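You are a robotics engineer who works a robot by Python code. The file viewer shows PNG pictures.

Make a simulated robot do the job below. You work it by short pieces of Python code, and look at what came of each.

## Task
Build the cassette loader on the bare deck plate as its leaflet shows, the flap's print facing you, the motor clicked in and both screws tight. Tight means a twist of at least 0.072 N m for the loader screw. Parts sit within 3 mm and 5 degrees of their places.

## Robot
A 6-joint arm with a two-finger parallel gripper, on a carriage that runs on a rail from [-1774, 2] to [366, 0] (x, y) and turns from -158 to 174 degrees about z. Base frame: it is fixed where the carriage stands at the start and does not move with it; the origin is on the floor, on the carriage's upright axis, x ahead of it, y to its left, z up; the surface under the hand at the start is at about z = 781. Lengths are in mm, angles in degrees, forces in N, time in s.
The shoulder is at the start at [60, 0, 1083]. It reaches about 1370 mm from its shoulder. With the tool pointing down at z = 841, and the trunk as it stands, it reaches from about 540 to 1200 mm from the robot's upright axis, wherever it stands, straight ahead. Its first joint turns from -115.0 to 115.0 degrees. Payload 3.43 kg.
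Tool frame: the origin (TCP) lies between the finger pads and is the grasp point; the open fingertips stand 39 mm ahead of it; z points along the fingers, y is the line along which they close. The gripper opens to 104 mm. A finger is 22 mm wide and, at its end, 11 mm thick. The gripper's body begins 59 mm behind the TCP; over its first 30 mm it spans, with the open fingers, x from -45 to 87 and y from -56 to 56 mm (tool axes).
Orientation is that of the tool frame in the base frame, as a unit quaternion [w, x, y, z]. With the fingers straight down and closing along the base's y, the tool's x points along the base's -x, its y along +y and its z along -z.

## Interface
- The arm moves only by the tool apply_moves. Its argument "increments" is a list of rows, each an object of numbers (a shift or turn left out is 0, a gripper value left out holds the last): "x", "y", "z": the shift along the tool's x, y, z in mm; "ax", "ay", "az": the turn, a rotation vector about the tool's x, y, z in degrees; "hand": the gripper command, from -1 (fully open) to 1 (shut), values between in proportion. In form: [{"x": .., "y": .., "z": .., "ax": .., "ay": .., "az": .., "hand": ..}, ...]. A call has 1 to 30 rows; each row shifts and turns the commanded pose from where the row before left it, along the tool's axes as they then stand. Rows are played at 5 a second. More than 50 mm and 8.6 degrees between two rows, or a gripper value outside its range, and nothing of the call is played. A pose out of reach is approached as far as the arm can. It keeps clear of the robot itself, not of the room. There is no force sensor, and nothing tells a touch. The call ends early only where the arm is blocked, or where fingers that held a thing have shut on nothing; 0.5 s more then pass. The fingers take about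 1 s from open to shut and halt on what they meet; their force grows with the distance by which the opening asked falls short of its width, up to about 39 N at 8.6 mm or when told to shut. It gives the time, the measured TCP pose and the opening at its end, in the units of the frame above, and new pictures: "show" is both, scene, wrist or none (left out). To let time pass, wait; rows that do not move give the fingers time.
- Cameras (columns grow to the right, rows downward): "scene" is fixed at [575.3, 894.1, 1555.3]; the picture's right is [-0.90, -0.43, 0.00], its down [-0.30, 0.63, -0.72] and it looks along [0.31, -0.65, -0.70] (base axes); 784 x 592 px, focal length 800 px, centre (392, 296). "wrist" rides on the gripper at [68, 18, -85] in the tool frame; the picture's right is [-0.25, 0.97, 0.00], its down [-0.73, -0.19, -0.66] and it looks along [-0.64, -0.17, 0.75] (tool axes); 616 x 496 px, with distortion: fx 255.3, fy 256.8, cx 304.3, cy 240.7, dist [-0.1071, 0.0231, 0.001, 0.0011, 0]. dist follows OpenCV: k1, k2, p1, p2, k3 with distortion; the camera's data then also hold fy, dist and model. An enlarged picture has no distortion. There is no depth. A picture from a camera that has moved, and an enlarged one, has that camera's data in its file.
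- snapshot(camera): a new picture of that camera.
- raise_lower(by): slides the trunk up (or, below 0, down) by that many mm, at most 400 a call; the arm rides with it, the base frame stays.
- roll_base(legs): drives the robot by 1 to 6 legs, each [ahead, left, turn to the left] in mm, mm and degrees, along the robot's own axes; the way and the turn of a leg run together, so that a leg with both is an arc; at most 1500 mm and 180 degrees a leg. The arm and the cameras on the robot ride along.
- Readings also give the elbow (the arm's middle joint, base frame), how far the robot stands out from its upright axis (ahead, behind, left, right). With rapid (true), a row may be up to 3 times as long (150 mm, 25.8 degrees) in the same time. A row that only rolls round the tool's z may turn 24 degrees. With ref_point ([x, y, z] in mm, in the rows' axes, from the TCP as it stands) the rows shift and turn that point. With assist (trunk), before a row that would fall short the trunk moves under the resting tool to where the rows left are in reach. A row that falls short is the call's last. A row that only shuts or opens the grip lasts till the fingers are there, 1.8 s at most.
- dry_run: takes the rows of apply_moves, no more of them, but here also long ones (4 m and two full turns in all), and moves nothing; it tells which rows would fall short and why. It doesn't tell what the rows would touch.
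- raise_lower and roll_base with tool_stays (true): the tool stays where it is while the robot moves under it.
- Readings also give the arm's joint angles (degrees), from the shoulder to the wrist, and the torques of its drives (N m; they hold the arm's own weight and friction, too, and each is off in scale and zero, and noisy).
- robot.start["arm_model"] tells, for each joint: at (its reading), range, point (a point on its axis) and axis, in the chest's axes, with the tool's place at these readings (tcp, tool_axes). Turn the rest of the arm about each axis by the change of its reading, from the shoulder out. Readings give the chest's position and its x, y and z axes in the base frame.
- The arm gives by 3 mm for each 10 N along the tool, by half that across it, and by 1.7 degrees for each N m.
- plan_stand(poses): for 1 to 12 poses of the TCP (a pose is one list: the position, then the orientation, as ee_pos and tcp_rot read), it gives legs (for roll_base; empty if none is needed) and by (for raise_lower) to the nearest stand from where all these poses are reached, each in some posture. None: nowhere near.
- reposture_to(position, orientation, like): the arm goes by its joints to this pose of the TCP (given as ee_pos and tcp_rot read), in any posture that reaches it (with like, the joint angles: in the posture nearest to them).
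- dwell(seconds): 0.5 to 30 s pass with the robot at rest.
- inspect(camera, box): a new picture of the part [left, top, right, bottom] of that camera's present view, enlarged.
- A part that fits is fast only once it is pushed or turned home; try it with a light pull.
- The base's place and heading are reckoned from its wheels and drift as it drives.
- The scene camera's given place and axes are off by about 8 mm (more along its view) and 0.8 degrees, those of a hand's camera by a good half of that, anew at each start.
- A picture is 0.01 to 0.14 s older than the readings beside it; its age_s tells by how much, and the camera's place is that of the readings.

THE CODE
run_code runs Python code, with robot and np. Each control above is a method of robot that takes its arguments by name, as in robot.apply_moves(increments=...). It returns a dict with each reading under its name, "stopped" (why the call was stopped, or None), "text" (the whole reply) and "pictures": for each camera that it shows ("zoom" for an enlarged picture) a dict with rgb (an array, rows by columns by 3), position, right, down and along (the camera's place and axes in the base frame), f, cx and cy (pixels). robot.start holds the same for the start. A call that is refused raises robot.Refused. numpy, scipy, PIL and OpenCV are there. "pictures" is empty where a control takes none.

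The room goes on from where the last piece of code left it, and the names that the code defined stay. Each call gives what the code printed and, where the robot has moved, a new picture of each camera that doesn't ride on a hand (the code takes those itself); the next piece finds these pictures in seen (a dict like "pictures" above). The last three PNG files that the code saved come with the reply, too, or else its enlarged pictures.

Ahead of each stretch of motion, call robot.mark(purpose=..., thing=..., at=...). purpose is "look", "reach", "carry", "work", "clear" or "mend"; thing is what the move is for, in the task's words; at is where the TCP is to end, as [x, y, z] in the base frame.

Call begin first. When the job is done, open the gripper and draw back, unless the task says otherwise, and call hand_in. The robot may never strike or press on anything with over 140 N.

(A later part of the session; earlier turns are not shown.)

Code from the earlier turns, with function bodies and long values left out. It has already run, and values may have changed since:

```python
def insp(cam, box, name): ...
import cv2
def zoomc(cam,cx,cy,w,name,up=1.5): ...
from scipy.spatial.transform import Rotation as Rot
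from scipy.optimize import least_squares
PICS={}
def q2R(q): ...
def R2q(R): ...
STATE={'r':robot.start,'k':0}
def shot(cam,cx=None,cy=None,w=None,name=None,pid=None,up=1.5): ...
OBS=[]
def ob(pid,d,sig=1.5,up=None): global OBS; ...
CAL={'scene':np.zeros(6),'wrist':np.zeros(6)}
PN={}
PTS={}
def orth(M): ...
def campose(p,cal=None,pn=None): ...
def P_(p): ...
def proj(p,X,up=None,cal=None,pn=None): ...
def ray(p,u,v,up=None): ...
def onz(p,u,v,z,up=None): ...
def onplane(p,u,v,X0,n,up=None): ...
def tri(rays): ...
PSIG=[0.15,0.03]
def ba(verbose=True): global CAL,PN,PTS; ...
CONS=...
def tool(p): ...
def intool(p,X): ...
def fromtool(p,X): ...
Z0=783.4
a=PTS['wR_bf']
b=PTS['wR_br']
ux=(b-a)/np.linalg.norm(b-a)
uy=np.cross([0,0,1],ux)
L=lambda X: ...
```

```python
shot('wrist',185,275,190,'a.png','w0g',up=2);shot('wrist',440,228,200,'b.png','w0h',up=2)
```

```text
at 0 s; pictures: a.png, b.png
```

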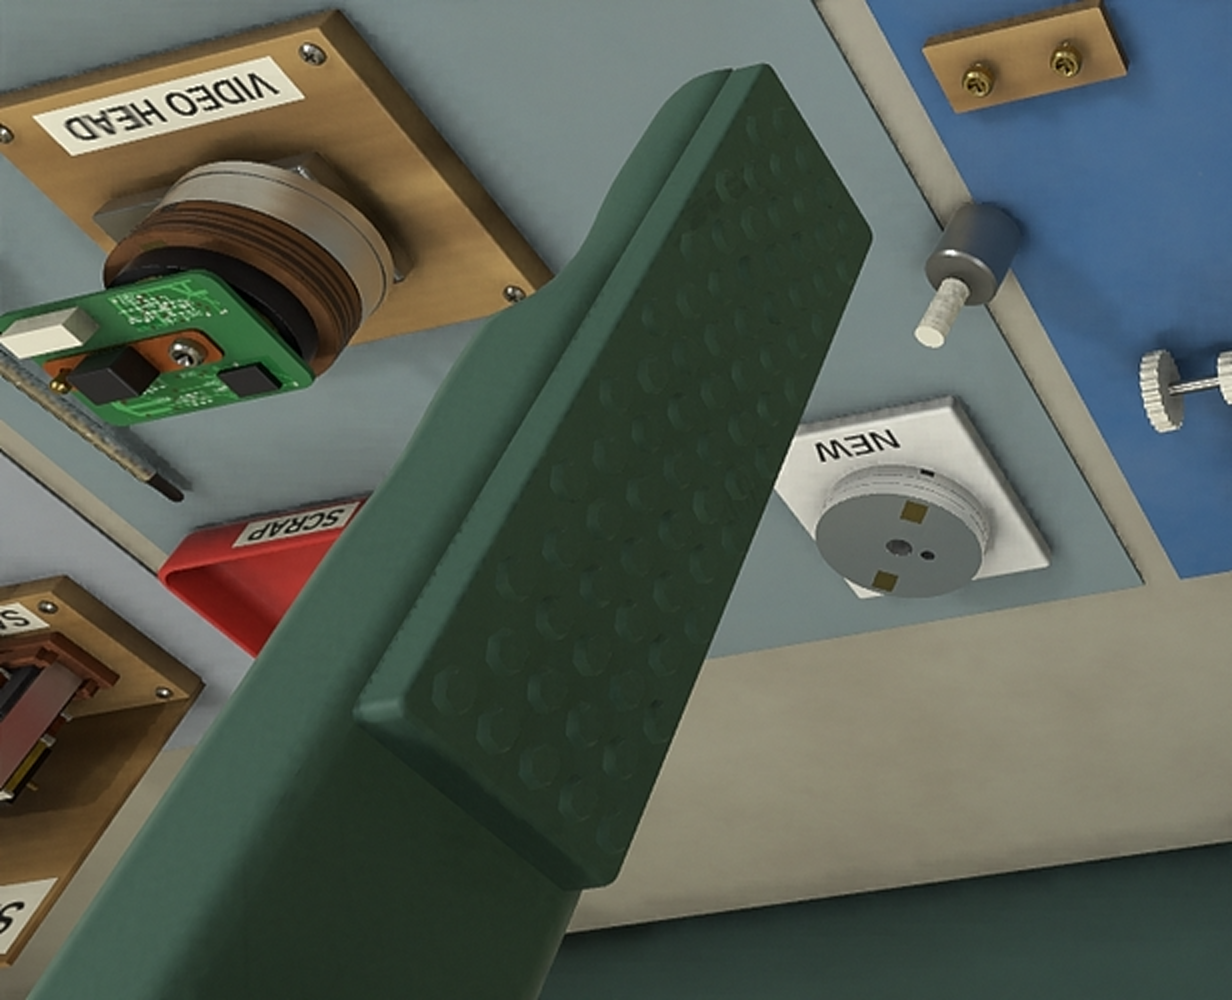

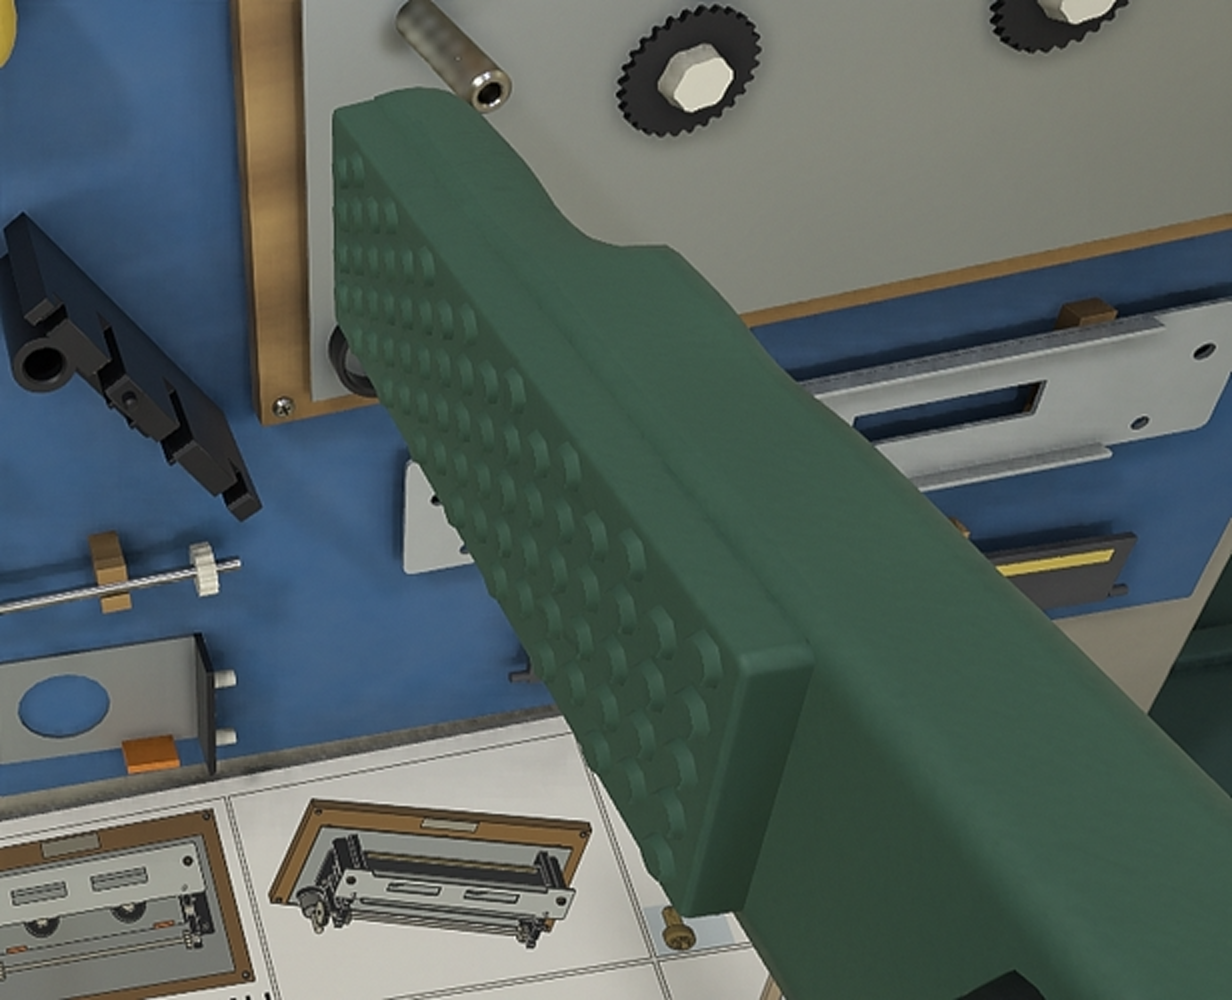

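```python
from collections import defaultdict
TOBS=[]  # (pid,key,fn(par,p)->tool point,u,v,sig)
PAR={'pw':11.,'zt':38.5,'zb':-35.,'dy':0.3}; PRI={'pw':(11,1),'zt':(38.5,1),'zb':(-35,5),'dy':(0.3,0.5)}
def padob(pid,d,sig=2.5):
    global TOBS
    up=PICS[pid]['up']
    for key,(u,v) in d.items():
        sx,sy,zn=key
        TOBS=[o for o in TOBS if not(o[0]==pid and o[1]==key)]
        TOBS.append((pid,key,lambda par,p,sx=sx,sy=sy,zn=zn:np.array([sx*par['pw'],sy*(p['gap']/2+par['dy']),par[zn]]),(u+.5)/up,(v+.5)/up,sig/up))
def truetool(p,pn=None):
    p=P_(p); pn=PN if pn is None else pn
    R,t=tool(p); n=pn.get(p['k'],np.zeros(6))
    return Rot.from_rotvec(np.radians(n[3:])).as_matrix()@R,t+n[:3]
def ba(verbose=True):
    global CAL,PN,PTS,PAR
    by=defaultdict(list)
    for o in OBS: by[o[1]].append(o)
    names=[n for n,l in by.items() if len({(PICS[o[0]]['cam'],PICS[o[0]]['k'] if PICS[o[0]]['cam']=='wrist' else 0) for o in l})>1]
    X0=np.array([tri([ray(o[0],o[2]-.5,o[3]-.5,1) for o in by[n]])[0] for n in names])
    ks=sorted({PICS[o[0]]['k'] for n in names for o in by[n] if PICS[o[0]]['cam']=='wrist'}|{PICS[o[0]]['k'] for o in TOBS if PICS[o[0]]['cam']=='scene'})
    idx={n:i for i,n in enumerate(names)}; pk=list(PAR)
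    bp=defaultdict(list)
    for n in names:
        for o in by[n]: bp[o[0]].append(o)
    G={pid:(np.array([idx[o[1]] for o in l]),np.array([[o[2],o[3]] for o in l]),np.array([o[4] for o in l])) for pid,l in bp.items()}
    n1=12+6*len(ks); n2=n1+len(pk)
    def un(x):
        return {'scene':x[:6],'wrist':x[6:12]},{k:x[12+6*i:18+6*i] for i,k in enumerate(ks)},dict(zip(pk,x[n1:n2])),x[n2:].reshape(-1,3)
    def tres(o,cal,pn,par):
        p=PICS[o[0]]; R,t=truetool(p,pn); return (proj(p,R@o[2](par,p)+t,None,cal,pn)-o[3:5])/o[5]
    def f(x):
        cal,pn,par,X=un(x); r=[]
        for pid,(ii,uv,s) in G.items(): r.append(((proj(pid,X[ii],None,cal,pn)-uv)/s[:,None]).ravel())
        for o in TOBS: r.append(tres(o,cal,pn,par))
        r.append(cal['scene']/np.array([6,6,12,.6,.6,.6])); r.append(cal['wrist']/np.array([3,3,5,.4,.4,.4]))
        for k in ks: r.append(pn[k]/np.repeat(PSIG,3))
        r.append([(par[k]-PRI[k][0])/PRI[k][1] for k in pk])
        D={n:X[i] for n,i in idx.items()}
        for c in CONS: r.append(np.ravel(c(D,par)))
        return np.concatenate(r)
    x0=np.r_[CAL['scene'],CAL['wrist'],np.ravel([PN.get(k,np.zeros(6)) for k in ks]),[PAR[k] for k in pk],X0.ravel()]
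    s=least_squares(f,x0,loss='soft_l1',f_scale=2.5,x_scale='jac',max_nfev=30)
    CAL,PN,PAR,X=un(s.x); PTS={n:X[i] for n,i in idx.items()}
    sd=np.sqrt(np.diag(np.linalg.pinv(s.jac.T@s.jac))); sc,sp,spar,sX=un(sd)
    print('cost',round(s.cost,1),'dof',len(s.fun)-len(x0)); print('scene',CAL['scene'],sc['scene']); print('wrist',CAL['wrist'],sc['wrist'])
    print({k:round(float(v),2) for k,v in PAR.items()})
    for k in ks: print(' pn',k,PN[k])
    for pid,l in bp.items():
        for o in l:
            e=(proj(pid,PTS[o[1]])-o[2:4])/o[4]
            if np.linalg.norm(e)>2.8: print('  outlier',pid,o[1],e)
    for o in TOBS:
        e=tres(o,CAL,PN,PAR)
        if np.linalg.norm(e)>2.5: print('  outlier',o[0],o[1],e)
    if verbose:
        for n in names:
            if verbose is True or any(n.startswith(v) for v in verbose): print(n,PTS[n],sX[idx[n]])
padob('w0g',{(1,-1,'zt'):(770,62),(-1,-1,'zt'):(874,237),(-1,-1,'zb'):(616,888),(1,-1,'zb'):(397,713)})
padob('w0h',{(1,1,'zt'):(332,109),(-1,1,'zt'):(337,322),(-1,1,'zb'):(686,918),(1,1,'zb'):(743,659)})
padob('s0h',{(1,-1,'zt'):(765,364)},3)
ob('s0b',dict(worm=(393,98)));ob('w0g',dict(worm=(930,335)))
ob('s0c',dict(tr1=(111,601),tr2=(343,696),tr3=(607,67),tr4=(824,141),trP1=(142,674),trP2=(274,728),shEnd=(521,826),or1=(151,581),or2=(539,162)),2)
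ob('w0e',dict(tr2=(1045,459),tr3=(333,703),tr4=(283,570),trP1=(1074,466),trP2=(1075,551),shEnd=(1083,299),or1=(993,597),or2=(440,671)),2)
ob('s0i',dict(sdHole=(494,663),sdTip=(813,78),matC=(1040,111)),2);ob('w0f',dict(sdHole=(1049,430),sdTip=(110,630)),2);ob('w0b',dict(matC=(6,77)),2)
ob('s0f',dict(flY1=(190,649),flY2=(207,658),flC=(203,686)),1.5);ob('w0h',dict(flY1=(1109,562),flY2=(1116,549),flC=(1137,538)),1.5)
ba()
```

```text
cost 223.4 dof 68
scene [-4.87 -6.73 -0.47 -0.45  0.59 -0.11] [3.08 2.25 7.94 0.15 0.18 0.12]
wrist [ 4.03 -2.88  5.47  0.62  0.22  0.13] [0.28 0.72 1.28 0.13 0.12 0.08]
{'pw': 10.75, 'zt': 38.12, 'zb': -30.84, 'dy': 0.46}
 pn 0 [-0.  0. -0. -0. -0.  0.]
  outlier w0a wR_pin [-0.13  3.28]
  outlier w0e trP1 [-0.49 39.85]
  outlier w0e trP2 [  0.44 -40.1 ]
wL_tube [821.87 171.14 831.32] [1.84 0.8  3.06]
wL_pin [848.69 168.31 835.65] [2.12 0.88 3.1 ]
wL_hole [885.33 190.85 783.51] [2.54 0.9  3.67]
wR_tube [831.09 243.1  831.33] [1.92 0.7  3.06]
wR_pin [847.38 264.53 835.33] [2.07 0.82 3.02]
wR_bf [809.86 247.26 780.16] [1.78 0.75 3.58]
wR_br [897.59 300.6  780.17] [2.62 1.17 3.58]
bsRR [891.77 316.62 793.5 ] [2.55 1.28 3.43]
wL_foot [890.85 200.38 783.11] [2.59 0.88 3.67]
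sc1 [817.3   54.88 792.88] [2.04 2.03 3.86]
sc2 [817.2   83.49 793.36] [2.   1.72 3.77]
blk1 [828.81  41.26 785.29] [2.19 2.21 4.01]
blk2 [805.05  41.63 785.62] [1.97 2.2  4.  ]
blk3 [804.82  98.57 786.3 ] [1.87 1.56 3.8 ]
blk4 [829.12  97.75 785.64] [2.1  1.59 3.82]
postR [772.04 351.85 851.19] [1.39 1.41 2.85]
plFR [747.61 324.47 799.22] [1.23 1.23 3.34]
bsFR [730.45 316.91 793.51] [1.09 1.12 3.43]
reelR [804.54 421.5  809.5 ] [1.73 2.07 3.25]
postL [772.78 581.94 851.19] [1.55 3.53 2.85]
pinL [839.47 582.73 811.38] [2.15 3.63 3.3 ]
reelL [804.65 512.3  809.51] [1.78 2.92 3.25]
bsRL [892.79 610.87 793.5 ] [2.67 3.96 3.44]
tpLF [945.4  596.91 790.4 ] [3.21 3.88 3.59]
tpLR [970.5  586.71 790.76] [3.46 3.8  3.61]
worm [878.17  19.69 829.22] [2.59 2.33 3.52]
tr2 [996.49 285.9  801.29] [3.63 1.23 3.55]
tr3 [1042.29   86.81  800.56] [4.26 1.84 3.84]
tr4 [985.46  90.15 801.92] [3.66 1.74 3.77]
trP1 [1040.2   292.28  792.52] [4.12 1.35 3.73]
trP2 [1008.63  294.1   795.69] [3.78 1.31 3.66]
shEnd [949.11 298.69 797.8 ] [3.14 1.23 3.52]
or1 [1051.99  269.67  795.24] [4.24 1.26 3.69]
or2 [1043.58  117.35  794.92] [4.25 1.6  3.86]
sdHole [744.07 238.52 811.24] [1.2  0.62 3.22]
sdTip [745.52  46.81 784.89] [1.44 2.09 3.97]
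matC [704.53  29.84 778.93] [1.17 2.35 4.12]
flY1 [1031.37  594.55  792.14] [4.09 3.93 3.62]
flY2 [1025.84  594.93  792.32] [4.03 3.93 3.62]
flC [1022.57  600.99  791.52] [4.   3.98 3.62]
at 0 s; pictures: none, as the robot has not moved
```

```python
ob('w0e',dict(trP2=(1074,466),trP1=(1075,551)),2)
ob('w0a',dict(wR_pin=(655,369)),2.5);ob('s0a',dict(wR_pin=(532,533)),2.5)
ba(['worm','post','tr','wR_b'])
RD=np.diag([-1.,1,-1])
def Rz(a): return Rot.from_euler('z',a,degrees=True).as_matrix()
def Ry(a): return Rot.from_euler('y',a,degrees=True).as_matrix()
def Rx(a): return Rot.from_euler('x',a,degrees=True).as_matrix()
def down(yaw): return Rz(yaw)@RD
CMD={'p':np.array(robot.start['ee_pos'],float),'R':RD.copy(),'gap':104.}
def g2h(g): return float(np.clip(1-2*g/104.,-1,1))
def mkrows(poses):
    p,R=CMD['p'].copy(),CMD['R'].copy(); rows=[]
    for P,Q,g in poses:
        d=R.T@(P-p); a=np.degrees(Rot.from_matrix(R.T@Q).as_rotvec())
        row=dict(zip(['x','y','z','ax','ay','az'],map(float,np.r_[d,a])))
        if g is not None: row['hand']=g2h(g)
        rows.append(row); p,R=P,Q
    return rows
def report(r):
    R=q2R(r['tcp_rot'])
    print('t',r['t'],'stopped',r['stopped'],'ee',r['ee_pos'],'err',np.array(r['ee_pos'])-CMD['p'],'rot err',np.degrees(Rot.from_matrix(R@CMD['R'].T).as_rotvec()),'gap',r['finger_gap'])
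    print('  q',r['joint angles'],'tau',r['joint torques'],'chest',r['chest position'])
LOG=[]
def play(poses,quiet=False):
    for i in range(0,len(poses),30):
        ps=poses[i:i+30]
        r=robot.apply_moves(increments=mkrows(ps))
        CMD['p'],CMD['R']=np.array(ps[-1][0],float),ps[-1][1].copy()
        for x in ps:
            if x[2] is not None: CMD['gap']=x[2]
        STATE['r']=r; STATE['k']+=1; LOG.append((STATE['k'],CMD['p'].copy(),CMD['R'].copy(),{k:v for k,v in r.items() if k!='pictures'}))
        if not quiet: report(r)
        if r['stopped']: print(r['text']); raise RuntimeError('stopped')
    return r
def path(wps,R=None,gap=None,v=45,acc=14,rad=40,rs=(0,1),w=8.0,gs=0.0,vend=None):
    """smooth path through way points (corners rounded); the turn runs over the share rs of the way"""
    P=[CMD['p']]+[np.array(x,float) for x in wps]; pts=[P[0]]
    for i in range(1,len(P)-1):
        a,b=P[i-1]-P[i],P[i+1]-P[i]; la,lb=np.linalg.norm(a),np.linalg.norm(b)
        rr=rad[i-1] if np.ndim(rad) else rad
        A=P[i]+a/la*min(rr,la*(.9 if i==1 else .5));B=P[i]+b/lb*min(rr,lb*(.9 if i==len(P)-2 else .5))
        for t in np.linspace(0,1,20): pts.append((1-t)**2*A+2*t*(1-t)*P[i]+t*t*B)
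    pts.append(P[-1]); pts=np.array(pts); s=np.r_[0,np.cumsum(np.linalg.norm(np.diff(pts,axis=0),axis=1))]; Ltot=max(s[-1],1e-6)
    R0=CMD['R']; R=R0 if R is None else R; rv=Rot.from_matrix(R@R0.T).as_rotvec(); ang=np.degrees(np.linalg.norm(rv))
    for n in range(1,200):
        i=np.arange(n); prof=np.minimum(np.minimum((i+.7)*acc,(n-i-.3)*(vend or acc)),v)
        if prof.sum()<Ltot: continue
        u=np.cumsum(prof)/prof.sum(); f=np.clip((u-rs[0])/(rs[1]-rs[0]),0,1)
        if np.max(np.diff(np.r_[0,f]))*ang<=w: break
    out=[]
    for ui,fi in zip(u,f):
        out.append((np.array([np.interp(ui*Ltot,s,pts[:,j]) for j in range(3)]),Rot.from_rotvec(rv*fi).as_matrix()@R0,gap if (gap is not None and ui>=gs) else None))
    return out
def go(*a,**k): return play(path(*a,**k))
def grip(g): return play([(CMD['p'],CMD['R'],g)])
TIP=39.
m=PTS['worm']; tgt=[m[0],m[1],850+TIP]
ps=path([[m[0]-10,m[1]+10,950],tgt],gap=50,rad=60)
print(len(ps),robot.dry_run(increments=mkrows(ps))['text'])
robot.mark(purpose='reach',thing='motor',at=[float(m[0]),float(m[1]),833.])
play(ps)
shot('wrist',name='a.png',pid='w1',up=2);
```

```text
cost 25.4 dof 68
scene [-4.83 -6.99 -1.23 -0.47  0.57 -0.11] [3.08 2.24 7.89 0.15 0.17 0.12]
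wrist [ 4.02 -2.9   5.52  0.61  0.23  0.13] [0.28 0.72 1.27 0.13 0.12 0.08]
{'pw': 10.74, 'zt': 38.12, 'zb': -30.81, 'dy': 0.45}
 pn 0 [-0.  0. -0. -0. -0.  0.]
wR_bf [810.08 247.28 779.81] [1.76 0.75 3.55]
wR_br [897.9  300.66 779.82] [2.6  1.16 3.55]
postR [772.21 351.92 850.93] [1.38 1.4  2.82]
postL [772.94 582.21 850.93] [1.54 3.51 2.83]
worm [878.49  19.47 828.85] [2.57 2.32 3.5 ]
tr2 [996.9  285.94 800.95] [3.6  1.22 3.52]
tr3 [1042.79   86.65  800.15] [4.23 1.83 3.82]
tr4 [985.9   90.01 801.52] [3.63 1.74 3.74]
trP1 [1040.84  292.48  793.79] [4.07 1.34 3.64]
trP2 [1008.82  294.04  793.84] [3.73 1.29 3.6 ]
11 every row is in reach
t 2.8 stopped None ee [878.1, 17.3, 890.0] err [-0.39 -2.17  1.  ] rot err [0. 0. 0.] gap 50.3
  q [-1.2, 50.3, 0.0, 101.6, 0.0, 28.1, 1.2] tau [-0.56, -65.89, -1.22, -7.2, 0.08, 0.15, -0.31] chest [-0.0, -0.2, 1082.5]
at 3 s; pictures: scene, a.png
```

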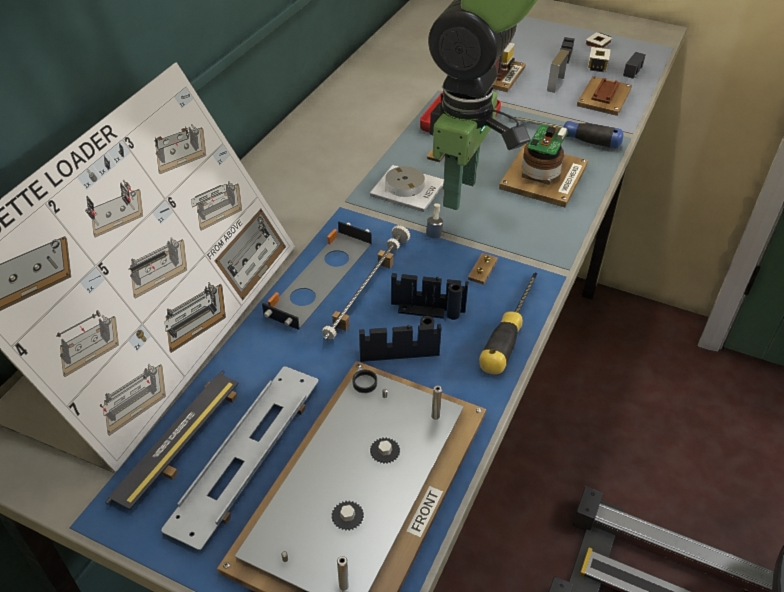

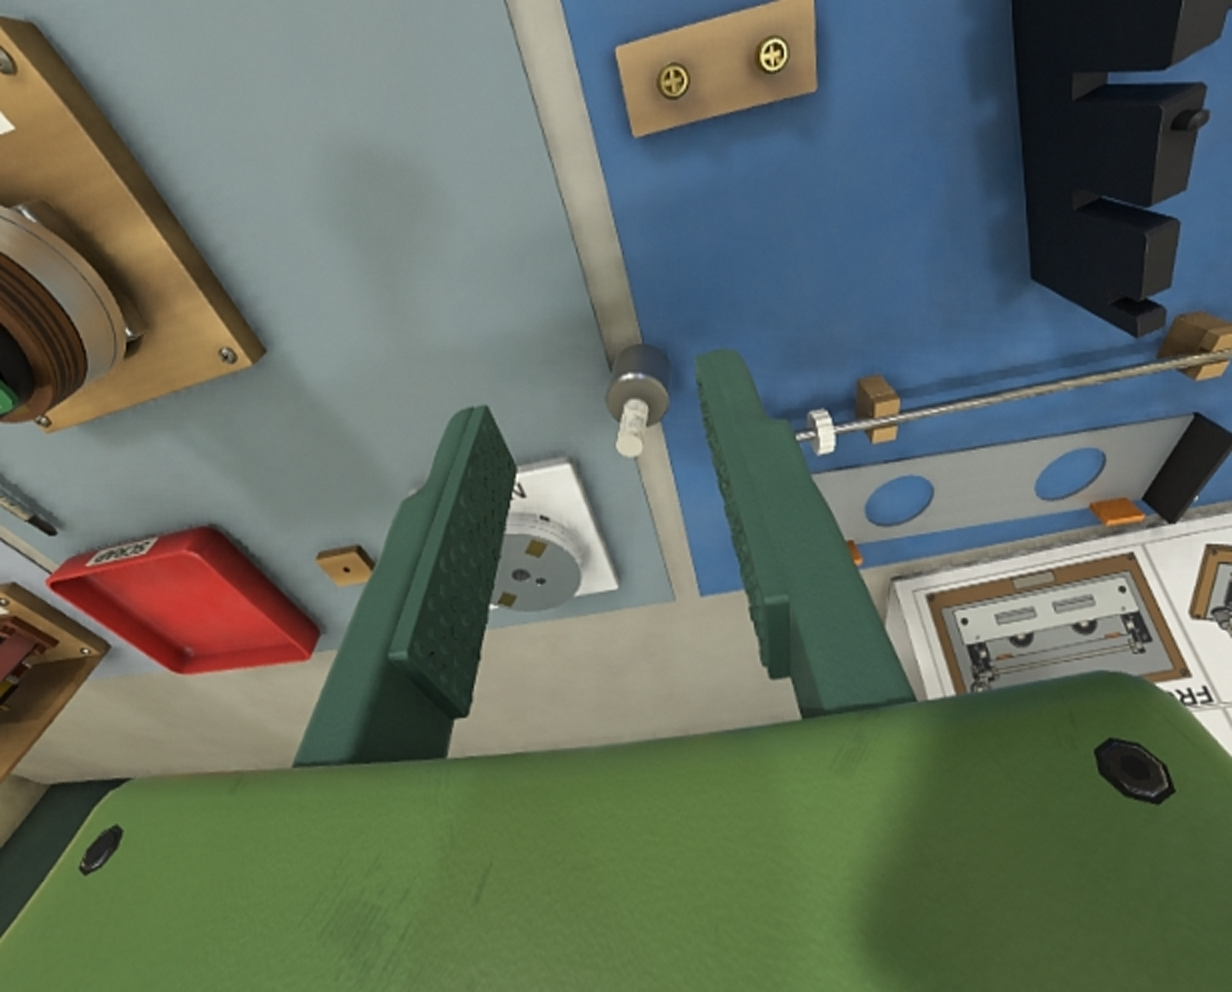

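```python
print(STATE['r']['text'])
np.set_printoptions(precision=4)
for pid in ('w0','w1'):
    p=PICS[pid]; print(p['position'],p['right'],p['down'],p['along'],p['position']-p['ee'],p['_r'])
np.set_printoptions(precision=2)
for n in ['worm','sc1','sc2','blk1','wL_pin']: print(n,proj('w1',PTS[n],2))
shot('scene',445,190,130,'a.png','s1a');shot('wrist',300,205,170,'b.png','w1a',up=2);shot('wrist',360,55,130,'c.png','w1b',up=2);
```

```text
t: 2.8
ee_pos: [878.1, 17.3, 890.0]
tcp_rot: [0.0, 0.0, 1.0, 0.0]
finger_gap: 50.3
joint angles: [-1.2, 50.3, 0.0, 101.6, 0.0, 28.1, 1.2]
joint torques: [-0.56, -65.89, -1.22, -7.2, 0.08, 0.15, -0.31]
elbow: [620.8, 12.6, 1489.6]
joints allow a turn about the tool's z of: [170.0, -170.0]
trunk travel left (down, up): [-698.0, 292.0]
robot x, y, heading: [0.3, 0.6, 0.4]
stands out: [937.0, 2004.0, 397.0, 247.0]
chest position: [-0.0, -0.2, 1082.5]
chest axes: [[1.0, 0.0, 0.0001], [0.0, 1.0, 0.0], [-0.0001, 0.0, 1.0]]
[ 609.2  225.6 1175.1] [0.2533 0.9674 0.0003] [ 0.7296 -0.1912  0.6566] [ 0.6352 -0.1661 -0.7543] [-70.6  16.3  86.1] {'stopped': None, 'text': 'taken', 'taken': ''}
[808.4  36.8 977.4] [0.2519 0.9677 0.0001] [ 0.7299 -0.1902  0.6565] [ 0.6354 -0.1654 -0.7542] [-69.7  19.5  87.4] {'stopped': None, 'text': 'taken', 'taken': ''}
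worm [595.5  353.65]
sc1 [659.67  85.22]
sc2 [758.79  57.94]
blk1 [622.49 138.15]
wL_pin [1164.93  124.56]
at 3 s; pictures: a.png, b.png, c.png
```

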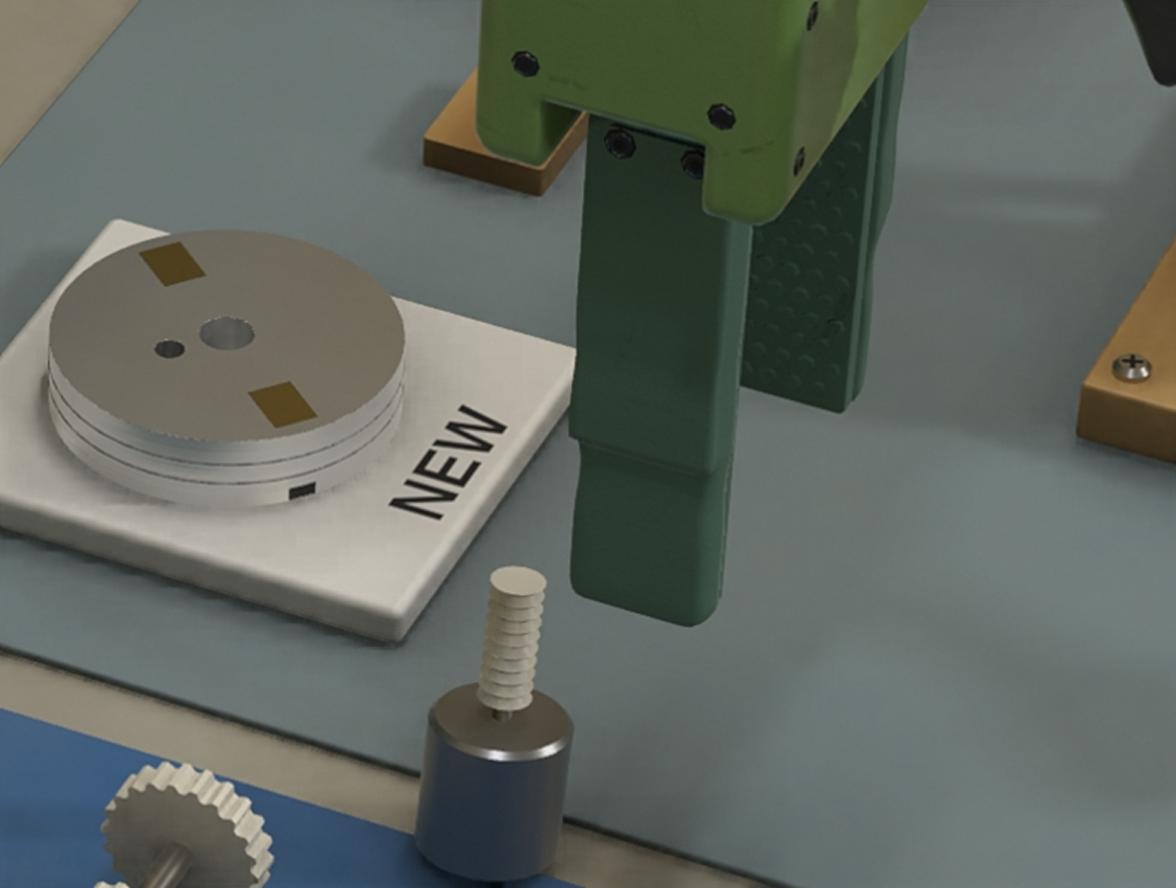

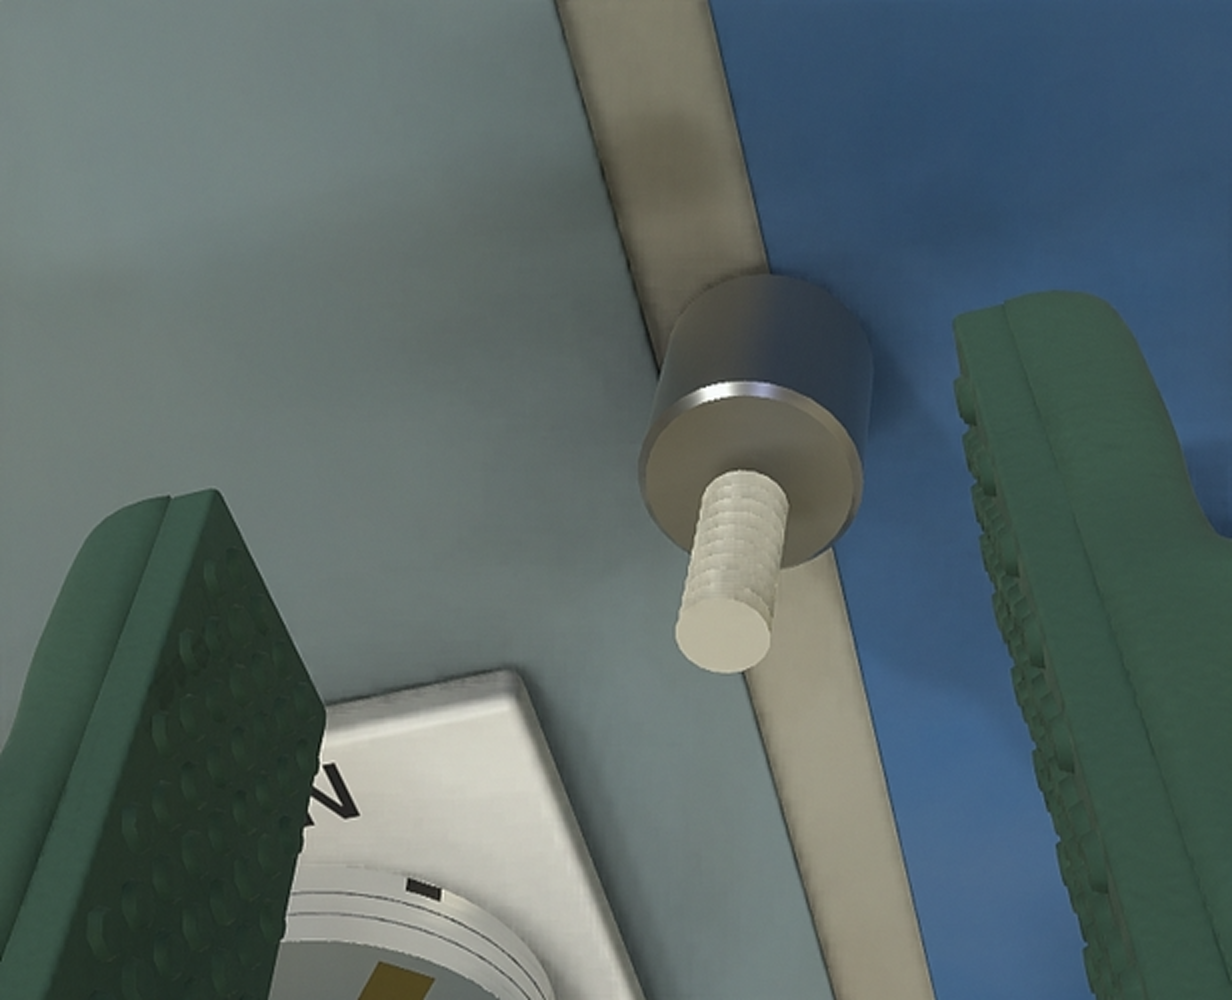

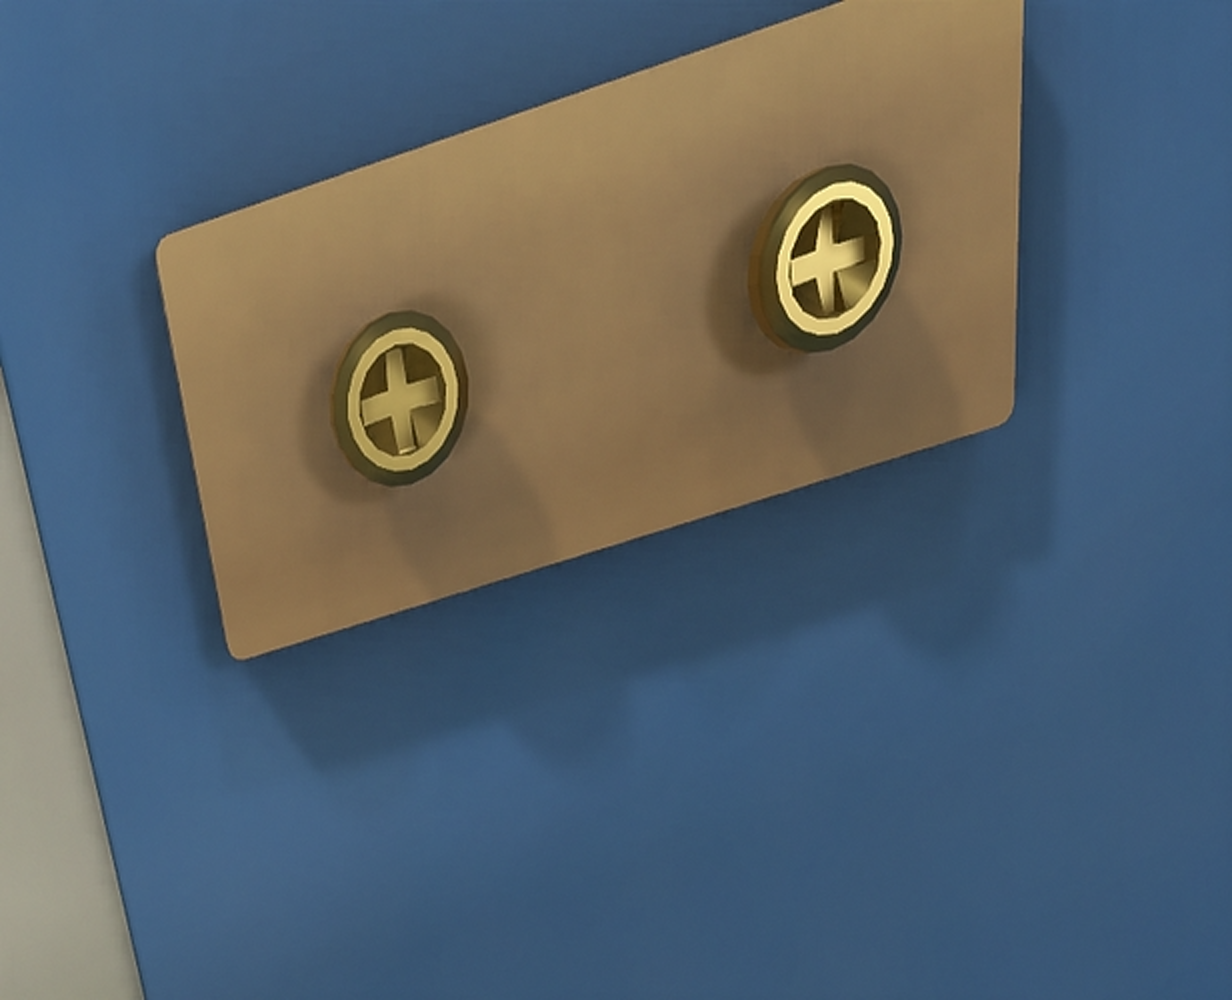

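```python
KP={0:(np.array(robot.start['ee_pos'],float),RD.copy()),1:(CMD['p'].copy(),CMD['R'].copy())}
MT=np.array([70.15,17.9,-86.75]); MR=orth(RD.T@(np.array([PICS['w0'][k] for k in('right','down','along')]).T+np.array([PICS['w1'][k] for k in('right','down','along')]).T))
def tool(p):
    p=P_(p); k=p['k']
    if k not in KP:
        l=[x for x in LOG if x[0]==k][0]; KP[k]=(l[1],l[2])
    return KP[k][1],KP[k][0]
def rv(a): return cv2.Rodrigues(np.radians(np.array(a,float)))[0]
def truetool(p,pn=None):
    p=P_(p); pn=PN if pn is None else pn
    R,t=tool(p)
    if p['k'] not in pn: return R,t
    n=pn[p['k']]; return rv(n[3:])@R,t+n[:3]
def campose(p,cal=None,pn=None):
    cal=cal or CAL; c=cal[p['cam']]
    if p['cam']=='scene':
        if '_R' not in p: p['_R']=orth(np.array([p['right'],p['down'],p['along']]).T)
        R=p['_R']; t=np.array(p['position'],float)
    else:
        Rt,tt=truetool(p,pn); R=Rt@MR; t=tt+Rt@MT
    return R@rv(c[3:6]),t+R@c[:3]
def intool(p,X): R,t=truetool(p); return (np.array(X)-t)@R
def fromtool(p,X): R,t=truetool(p); return np.array(X)@R.T+t
PSIG=[0.4,0.08]
ob('w1b',dict(sc1=(403,399),sc2=(835,258),blk1=(231,663),blk2=(155,240),blk4=(1013,419)),2.5)
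ob('w1a',dict(worm2=(723,634),newC=(516,704)),2);ob('s1a',dict(worm2=(518,581),newHole=(170,349),vhS=(1132,364)),1.5)
OBS=[o for o in OBS if o[1]!='newC']
ob('w0g',dict(newHole=(927,555),vhS=(513,295)))
ob('w1',dict(newHole=(541,581),vhS=(226,356),wL_pin=(1199,118),tr2=(1231,428),or1=(1146,521)),1.5)
OBS=[o for o in OBS if not(o[0]=='w1' and o[1] in('tr2','wL_pin'))]
padob('w1a',{(1,-1,'zt'):(219,488),(-1,-1,'zt'):(328,714),(1,1,'zt'):(953,316)},3)
padob('s1a',{(1,-1,'zt'):(845,414)},2)
ba(['worm','post','sc','wR_b'])
p=shot('scene',445,190,130); print('change',np.abs(cv2.blur(p['rgb'],(5,5)).astype(int)-cv2.blur(PICS['s1a']['rgb'],(5,5))).max())
shot('wrist',520,130,190,'a.png','w1c',up=2);
```

```text
cost 251.8 dof 95
scene [-3.16 -8.74 -3.22 -0.61  0.5  -0.11] [2.52 2.13 2.83 0.11 0.13 0.12]
wrist [ 2.33 -4.19  4.69  0.53  0.3   0.26] [0.26 0.73 1.14 0.12 0.11 0.08]
{'pw': 10.91, 'zt': 38.09, 'zb': -30.34, 'dy': 1.56}
 pn 0 [-0.26  0.59 -0.15  0.03  0.01  0.07]
 pn 1 [ 0.24 -0.57  0.12 -0.05  0.03 -0.01]
  outlier w0g (1, -1, 'zt') [-4.77  4.67]
  outlier w0g (-1, -1, 'zt') [-2.72  4.65]
  outlier w0h (1, 1, 'zt') [1.98 1.86]
  outlier s0h (1, -1, 'zt') [-2.14 -1.61]
  outlier w1a (1, -1, 'zt') [  3.63 -18.98]
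  outlier w1a (-1, -1, 'zt') [  2.44 -19.54]
  outlier w1a (1, 1, 'zt') [ -5.21 -18.82]
  outlier s1a (1, -1, 'zt') [-1.85 17.56]
wR_bf [808.76 249.24 781.13] [0.77 0.62 1.54]
wR_br [896.54 302.63 781.14] [0.97 0.73 1.54]
sc1 [815.88  57.51 794.13] [0.64 0.5  1.43]
sc2 [816.    85.8  794.32] [0.64 0.51 1.4 ]
postR [770.78 353.67 852.61] [0.84 0.79 1.49]
postL [771.44 583.65 852.62] [1.19 1.39 1.49]
worm [877.31  21.63 829.62] [0.78 1.03 1.61]
worm2 [911.23  20.84 829.68] [0.72 0.56 1.41]
change 2
at 3 s; pictures: a.png
```

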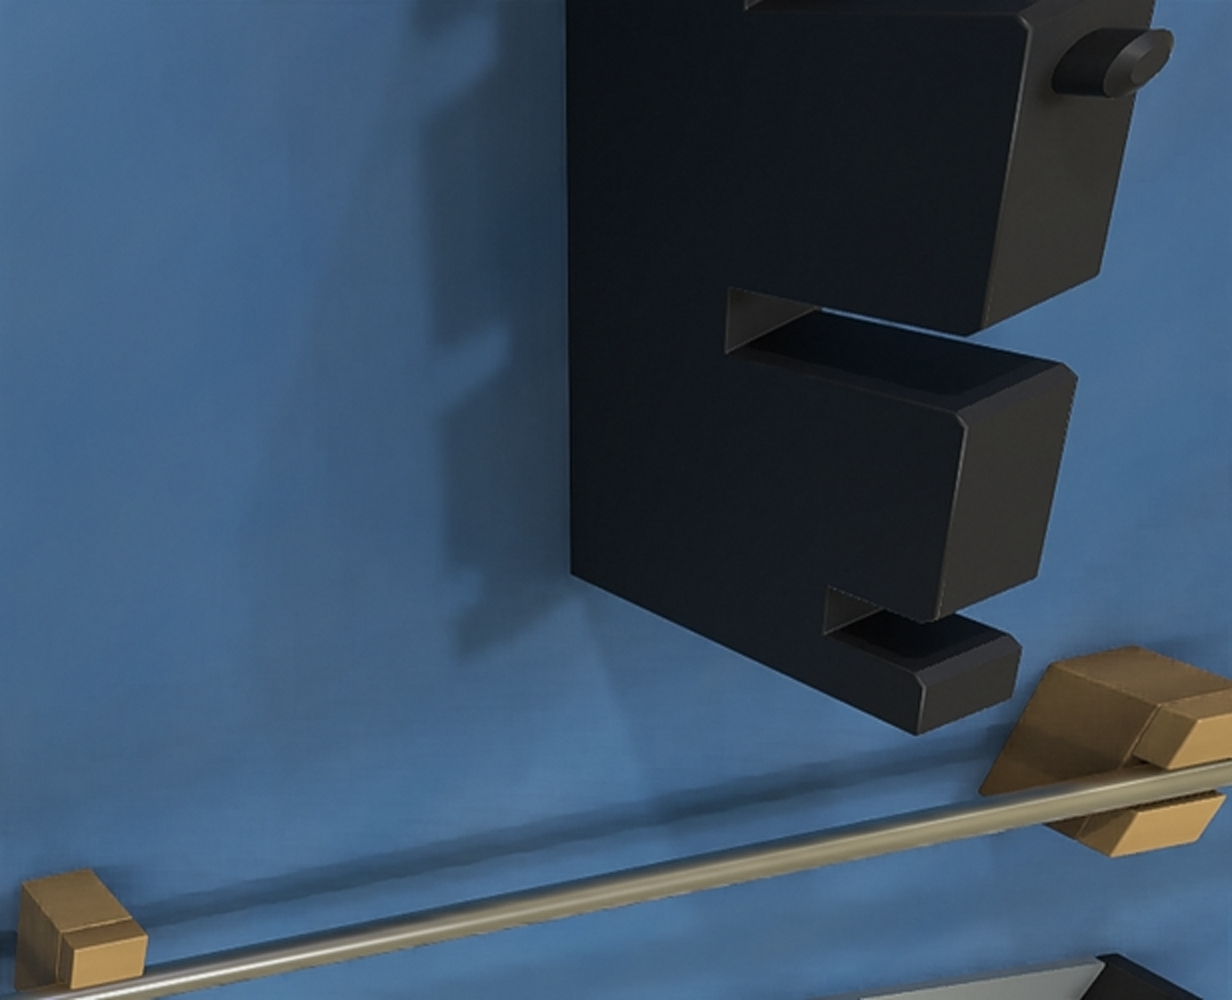

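```python
def padob(pid,d,sig=2.5,en=None):
    global TOBS
    up=PICS[pid]['up']
    if en and en not in PAR: PAR[en]=10.;PRI[en]=(10,10)
    for key,(u,v) in d.items():
        sx,sy,zn=key
        TOBS=[o for o in TOBS if not(o[0]==pid and o[1]==key)]
        TOBS.append((pid,key,lambda par,p,sx=sx,sy=sy,zn=zn:np.array([sx*par['pw'],sy*(p['gap']/2+par['dy']),par[zn]+(par[en] if en else 0)]),(u+.5)/up,(v+.5)/up,sig/up))
padob('w1a',{(1,-1,'zt'):(219,488),(-1,-1,'zt'):(328,714),(1,1,'zt'):(953,316)},3,'e50')
padob('w1',{(1,-1,'zb'):(406,657),(-1,-1,'zb'):(469,717),(1,1,'zb'):(764,597),(-1,1,'zb'):(768,680)},1.5,'e50')
padob('s1a',{(1,-1,'zt'):(845,414)},2,'e50')
ob('w1c',dict(wL_pin=(1145,65),wL_trin=(916,736)),3);ob('s0a',dict(wL_trin=(394,91)));ob('w0e',dict(wL_trin=(569,367)),2)
ba(['worm','post','sc','wR_b'])
w=PTS['worm2']
print('body top',onplane('s1a',501,717,w,[0.37,-.93,0]),'bottom front',onplane('s1a',488,878,w+np.array([-.37,.93,0])*11.5,[0.37,-.93,0]))
```

```text
cost 40.6 dof 108
scene [-2.23 -6.86  2.8  -0.42  0.5  -0.16] [2.08 1.8  2.34 0.09 0.11 0.11]
wrist [ 2.22 -3.3   5.3   0.58  0.28  0.12] [0.19 0.68 0.86 0.1  0.09 0.07]
{'pw': 10.79, 'zt': 38.09, 'zb': -31.09, 'dy': 0.78, 'e50': -9.73}
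 pn 0 [ 0.05  0.27  0.03  0.01 -0.01  0.04]
 pn 1 [-0.07 -0.25 -0.04 -0.06 -0.01  0.01]
  outlier w0a wL_pin [0.41 3.  ]
  outlier w1 (1, 1, 'zb') [-0.49  2.58]
wR_bf [808.76 248.01 783.07] [0.63 0.54 1.31]
wR_br [895.9  301.18 783.08] [0.8  0.62 1.31]
sc1 [816.29  56.95 795.94] [0.5  0.42 1.24]
sc2 [816.37  84.99 795.93] [0.51 0.42 1.22]
postR [770.91 352.03 853.78] [0.67 0.67 1.3 ]
postL [771.22 580.76 853.78] [0.96 1.12 1.3 ]
worm [877.08  21.78 831.77] [0.67 0.97 1.41]
worm2 [910.6   20.95 831.57] [0.59 0.48 1.21]
body top [912.06  21.53 803.44] bottom front [908.48  32.5  778.49]
at 3 s; pictures: none, as the robot has not moved
```

```python
def tip(g): return 39-0.181*(104-g)
w=PTS['worm2']
robot.mark(purpose='reach',thing='motor',at=[float(w[0]),float(w[1]),820.5])
go([[w[0],w[1],865],[w[0],w[1],820.5]],gap=38,v=25,acc=8,rad=25)
shot('wrist',300,230,170,'a.png','w2a',up=2);shot('scene',440,205,130,'b.png','s2a');shot('wrist',name='c.png',pid='w2',up=2);
```

```text
t 4.3 stopped None ee [910.2, 19.1, 821.4] err [-0.4  -1.85  0.9 ] rot err [ 0.   -0.11  0.  ] gap 37.7
  q [-1.3, 56.5, 0.0, 96.6, 0.0, 26.8, 1.3] tau [-1.37, -68.91, -2.45, -6.64, -0.09, 0.13, -0.41] chest [-0.0, -0.2, 1082.4]
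at 4 s; pictures: scene, a.png, b.png, c.png
```

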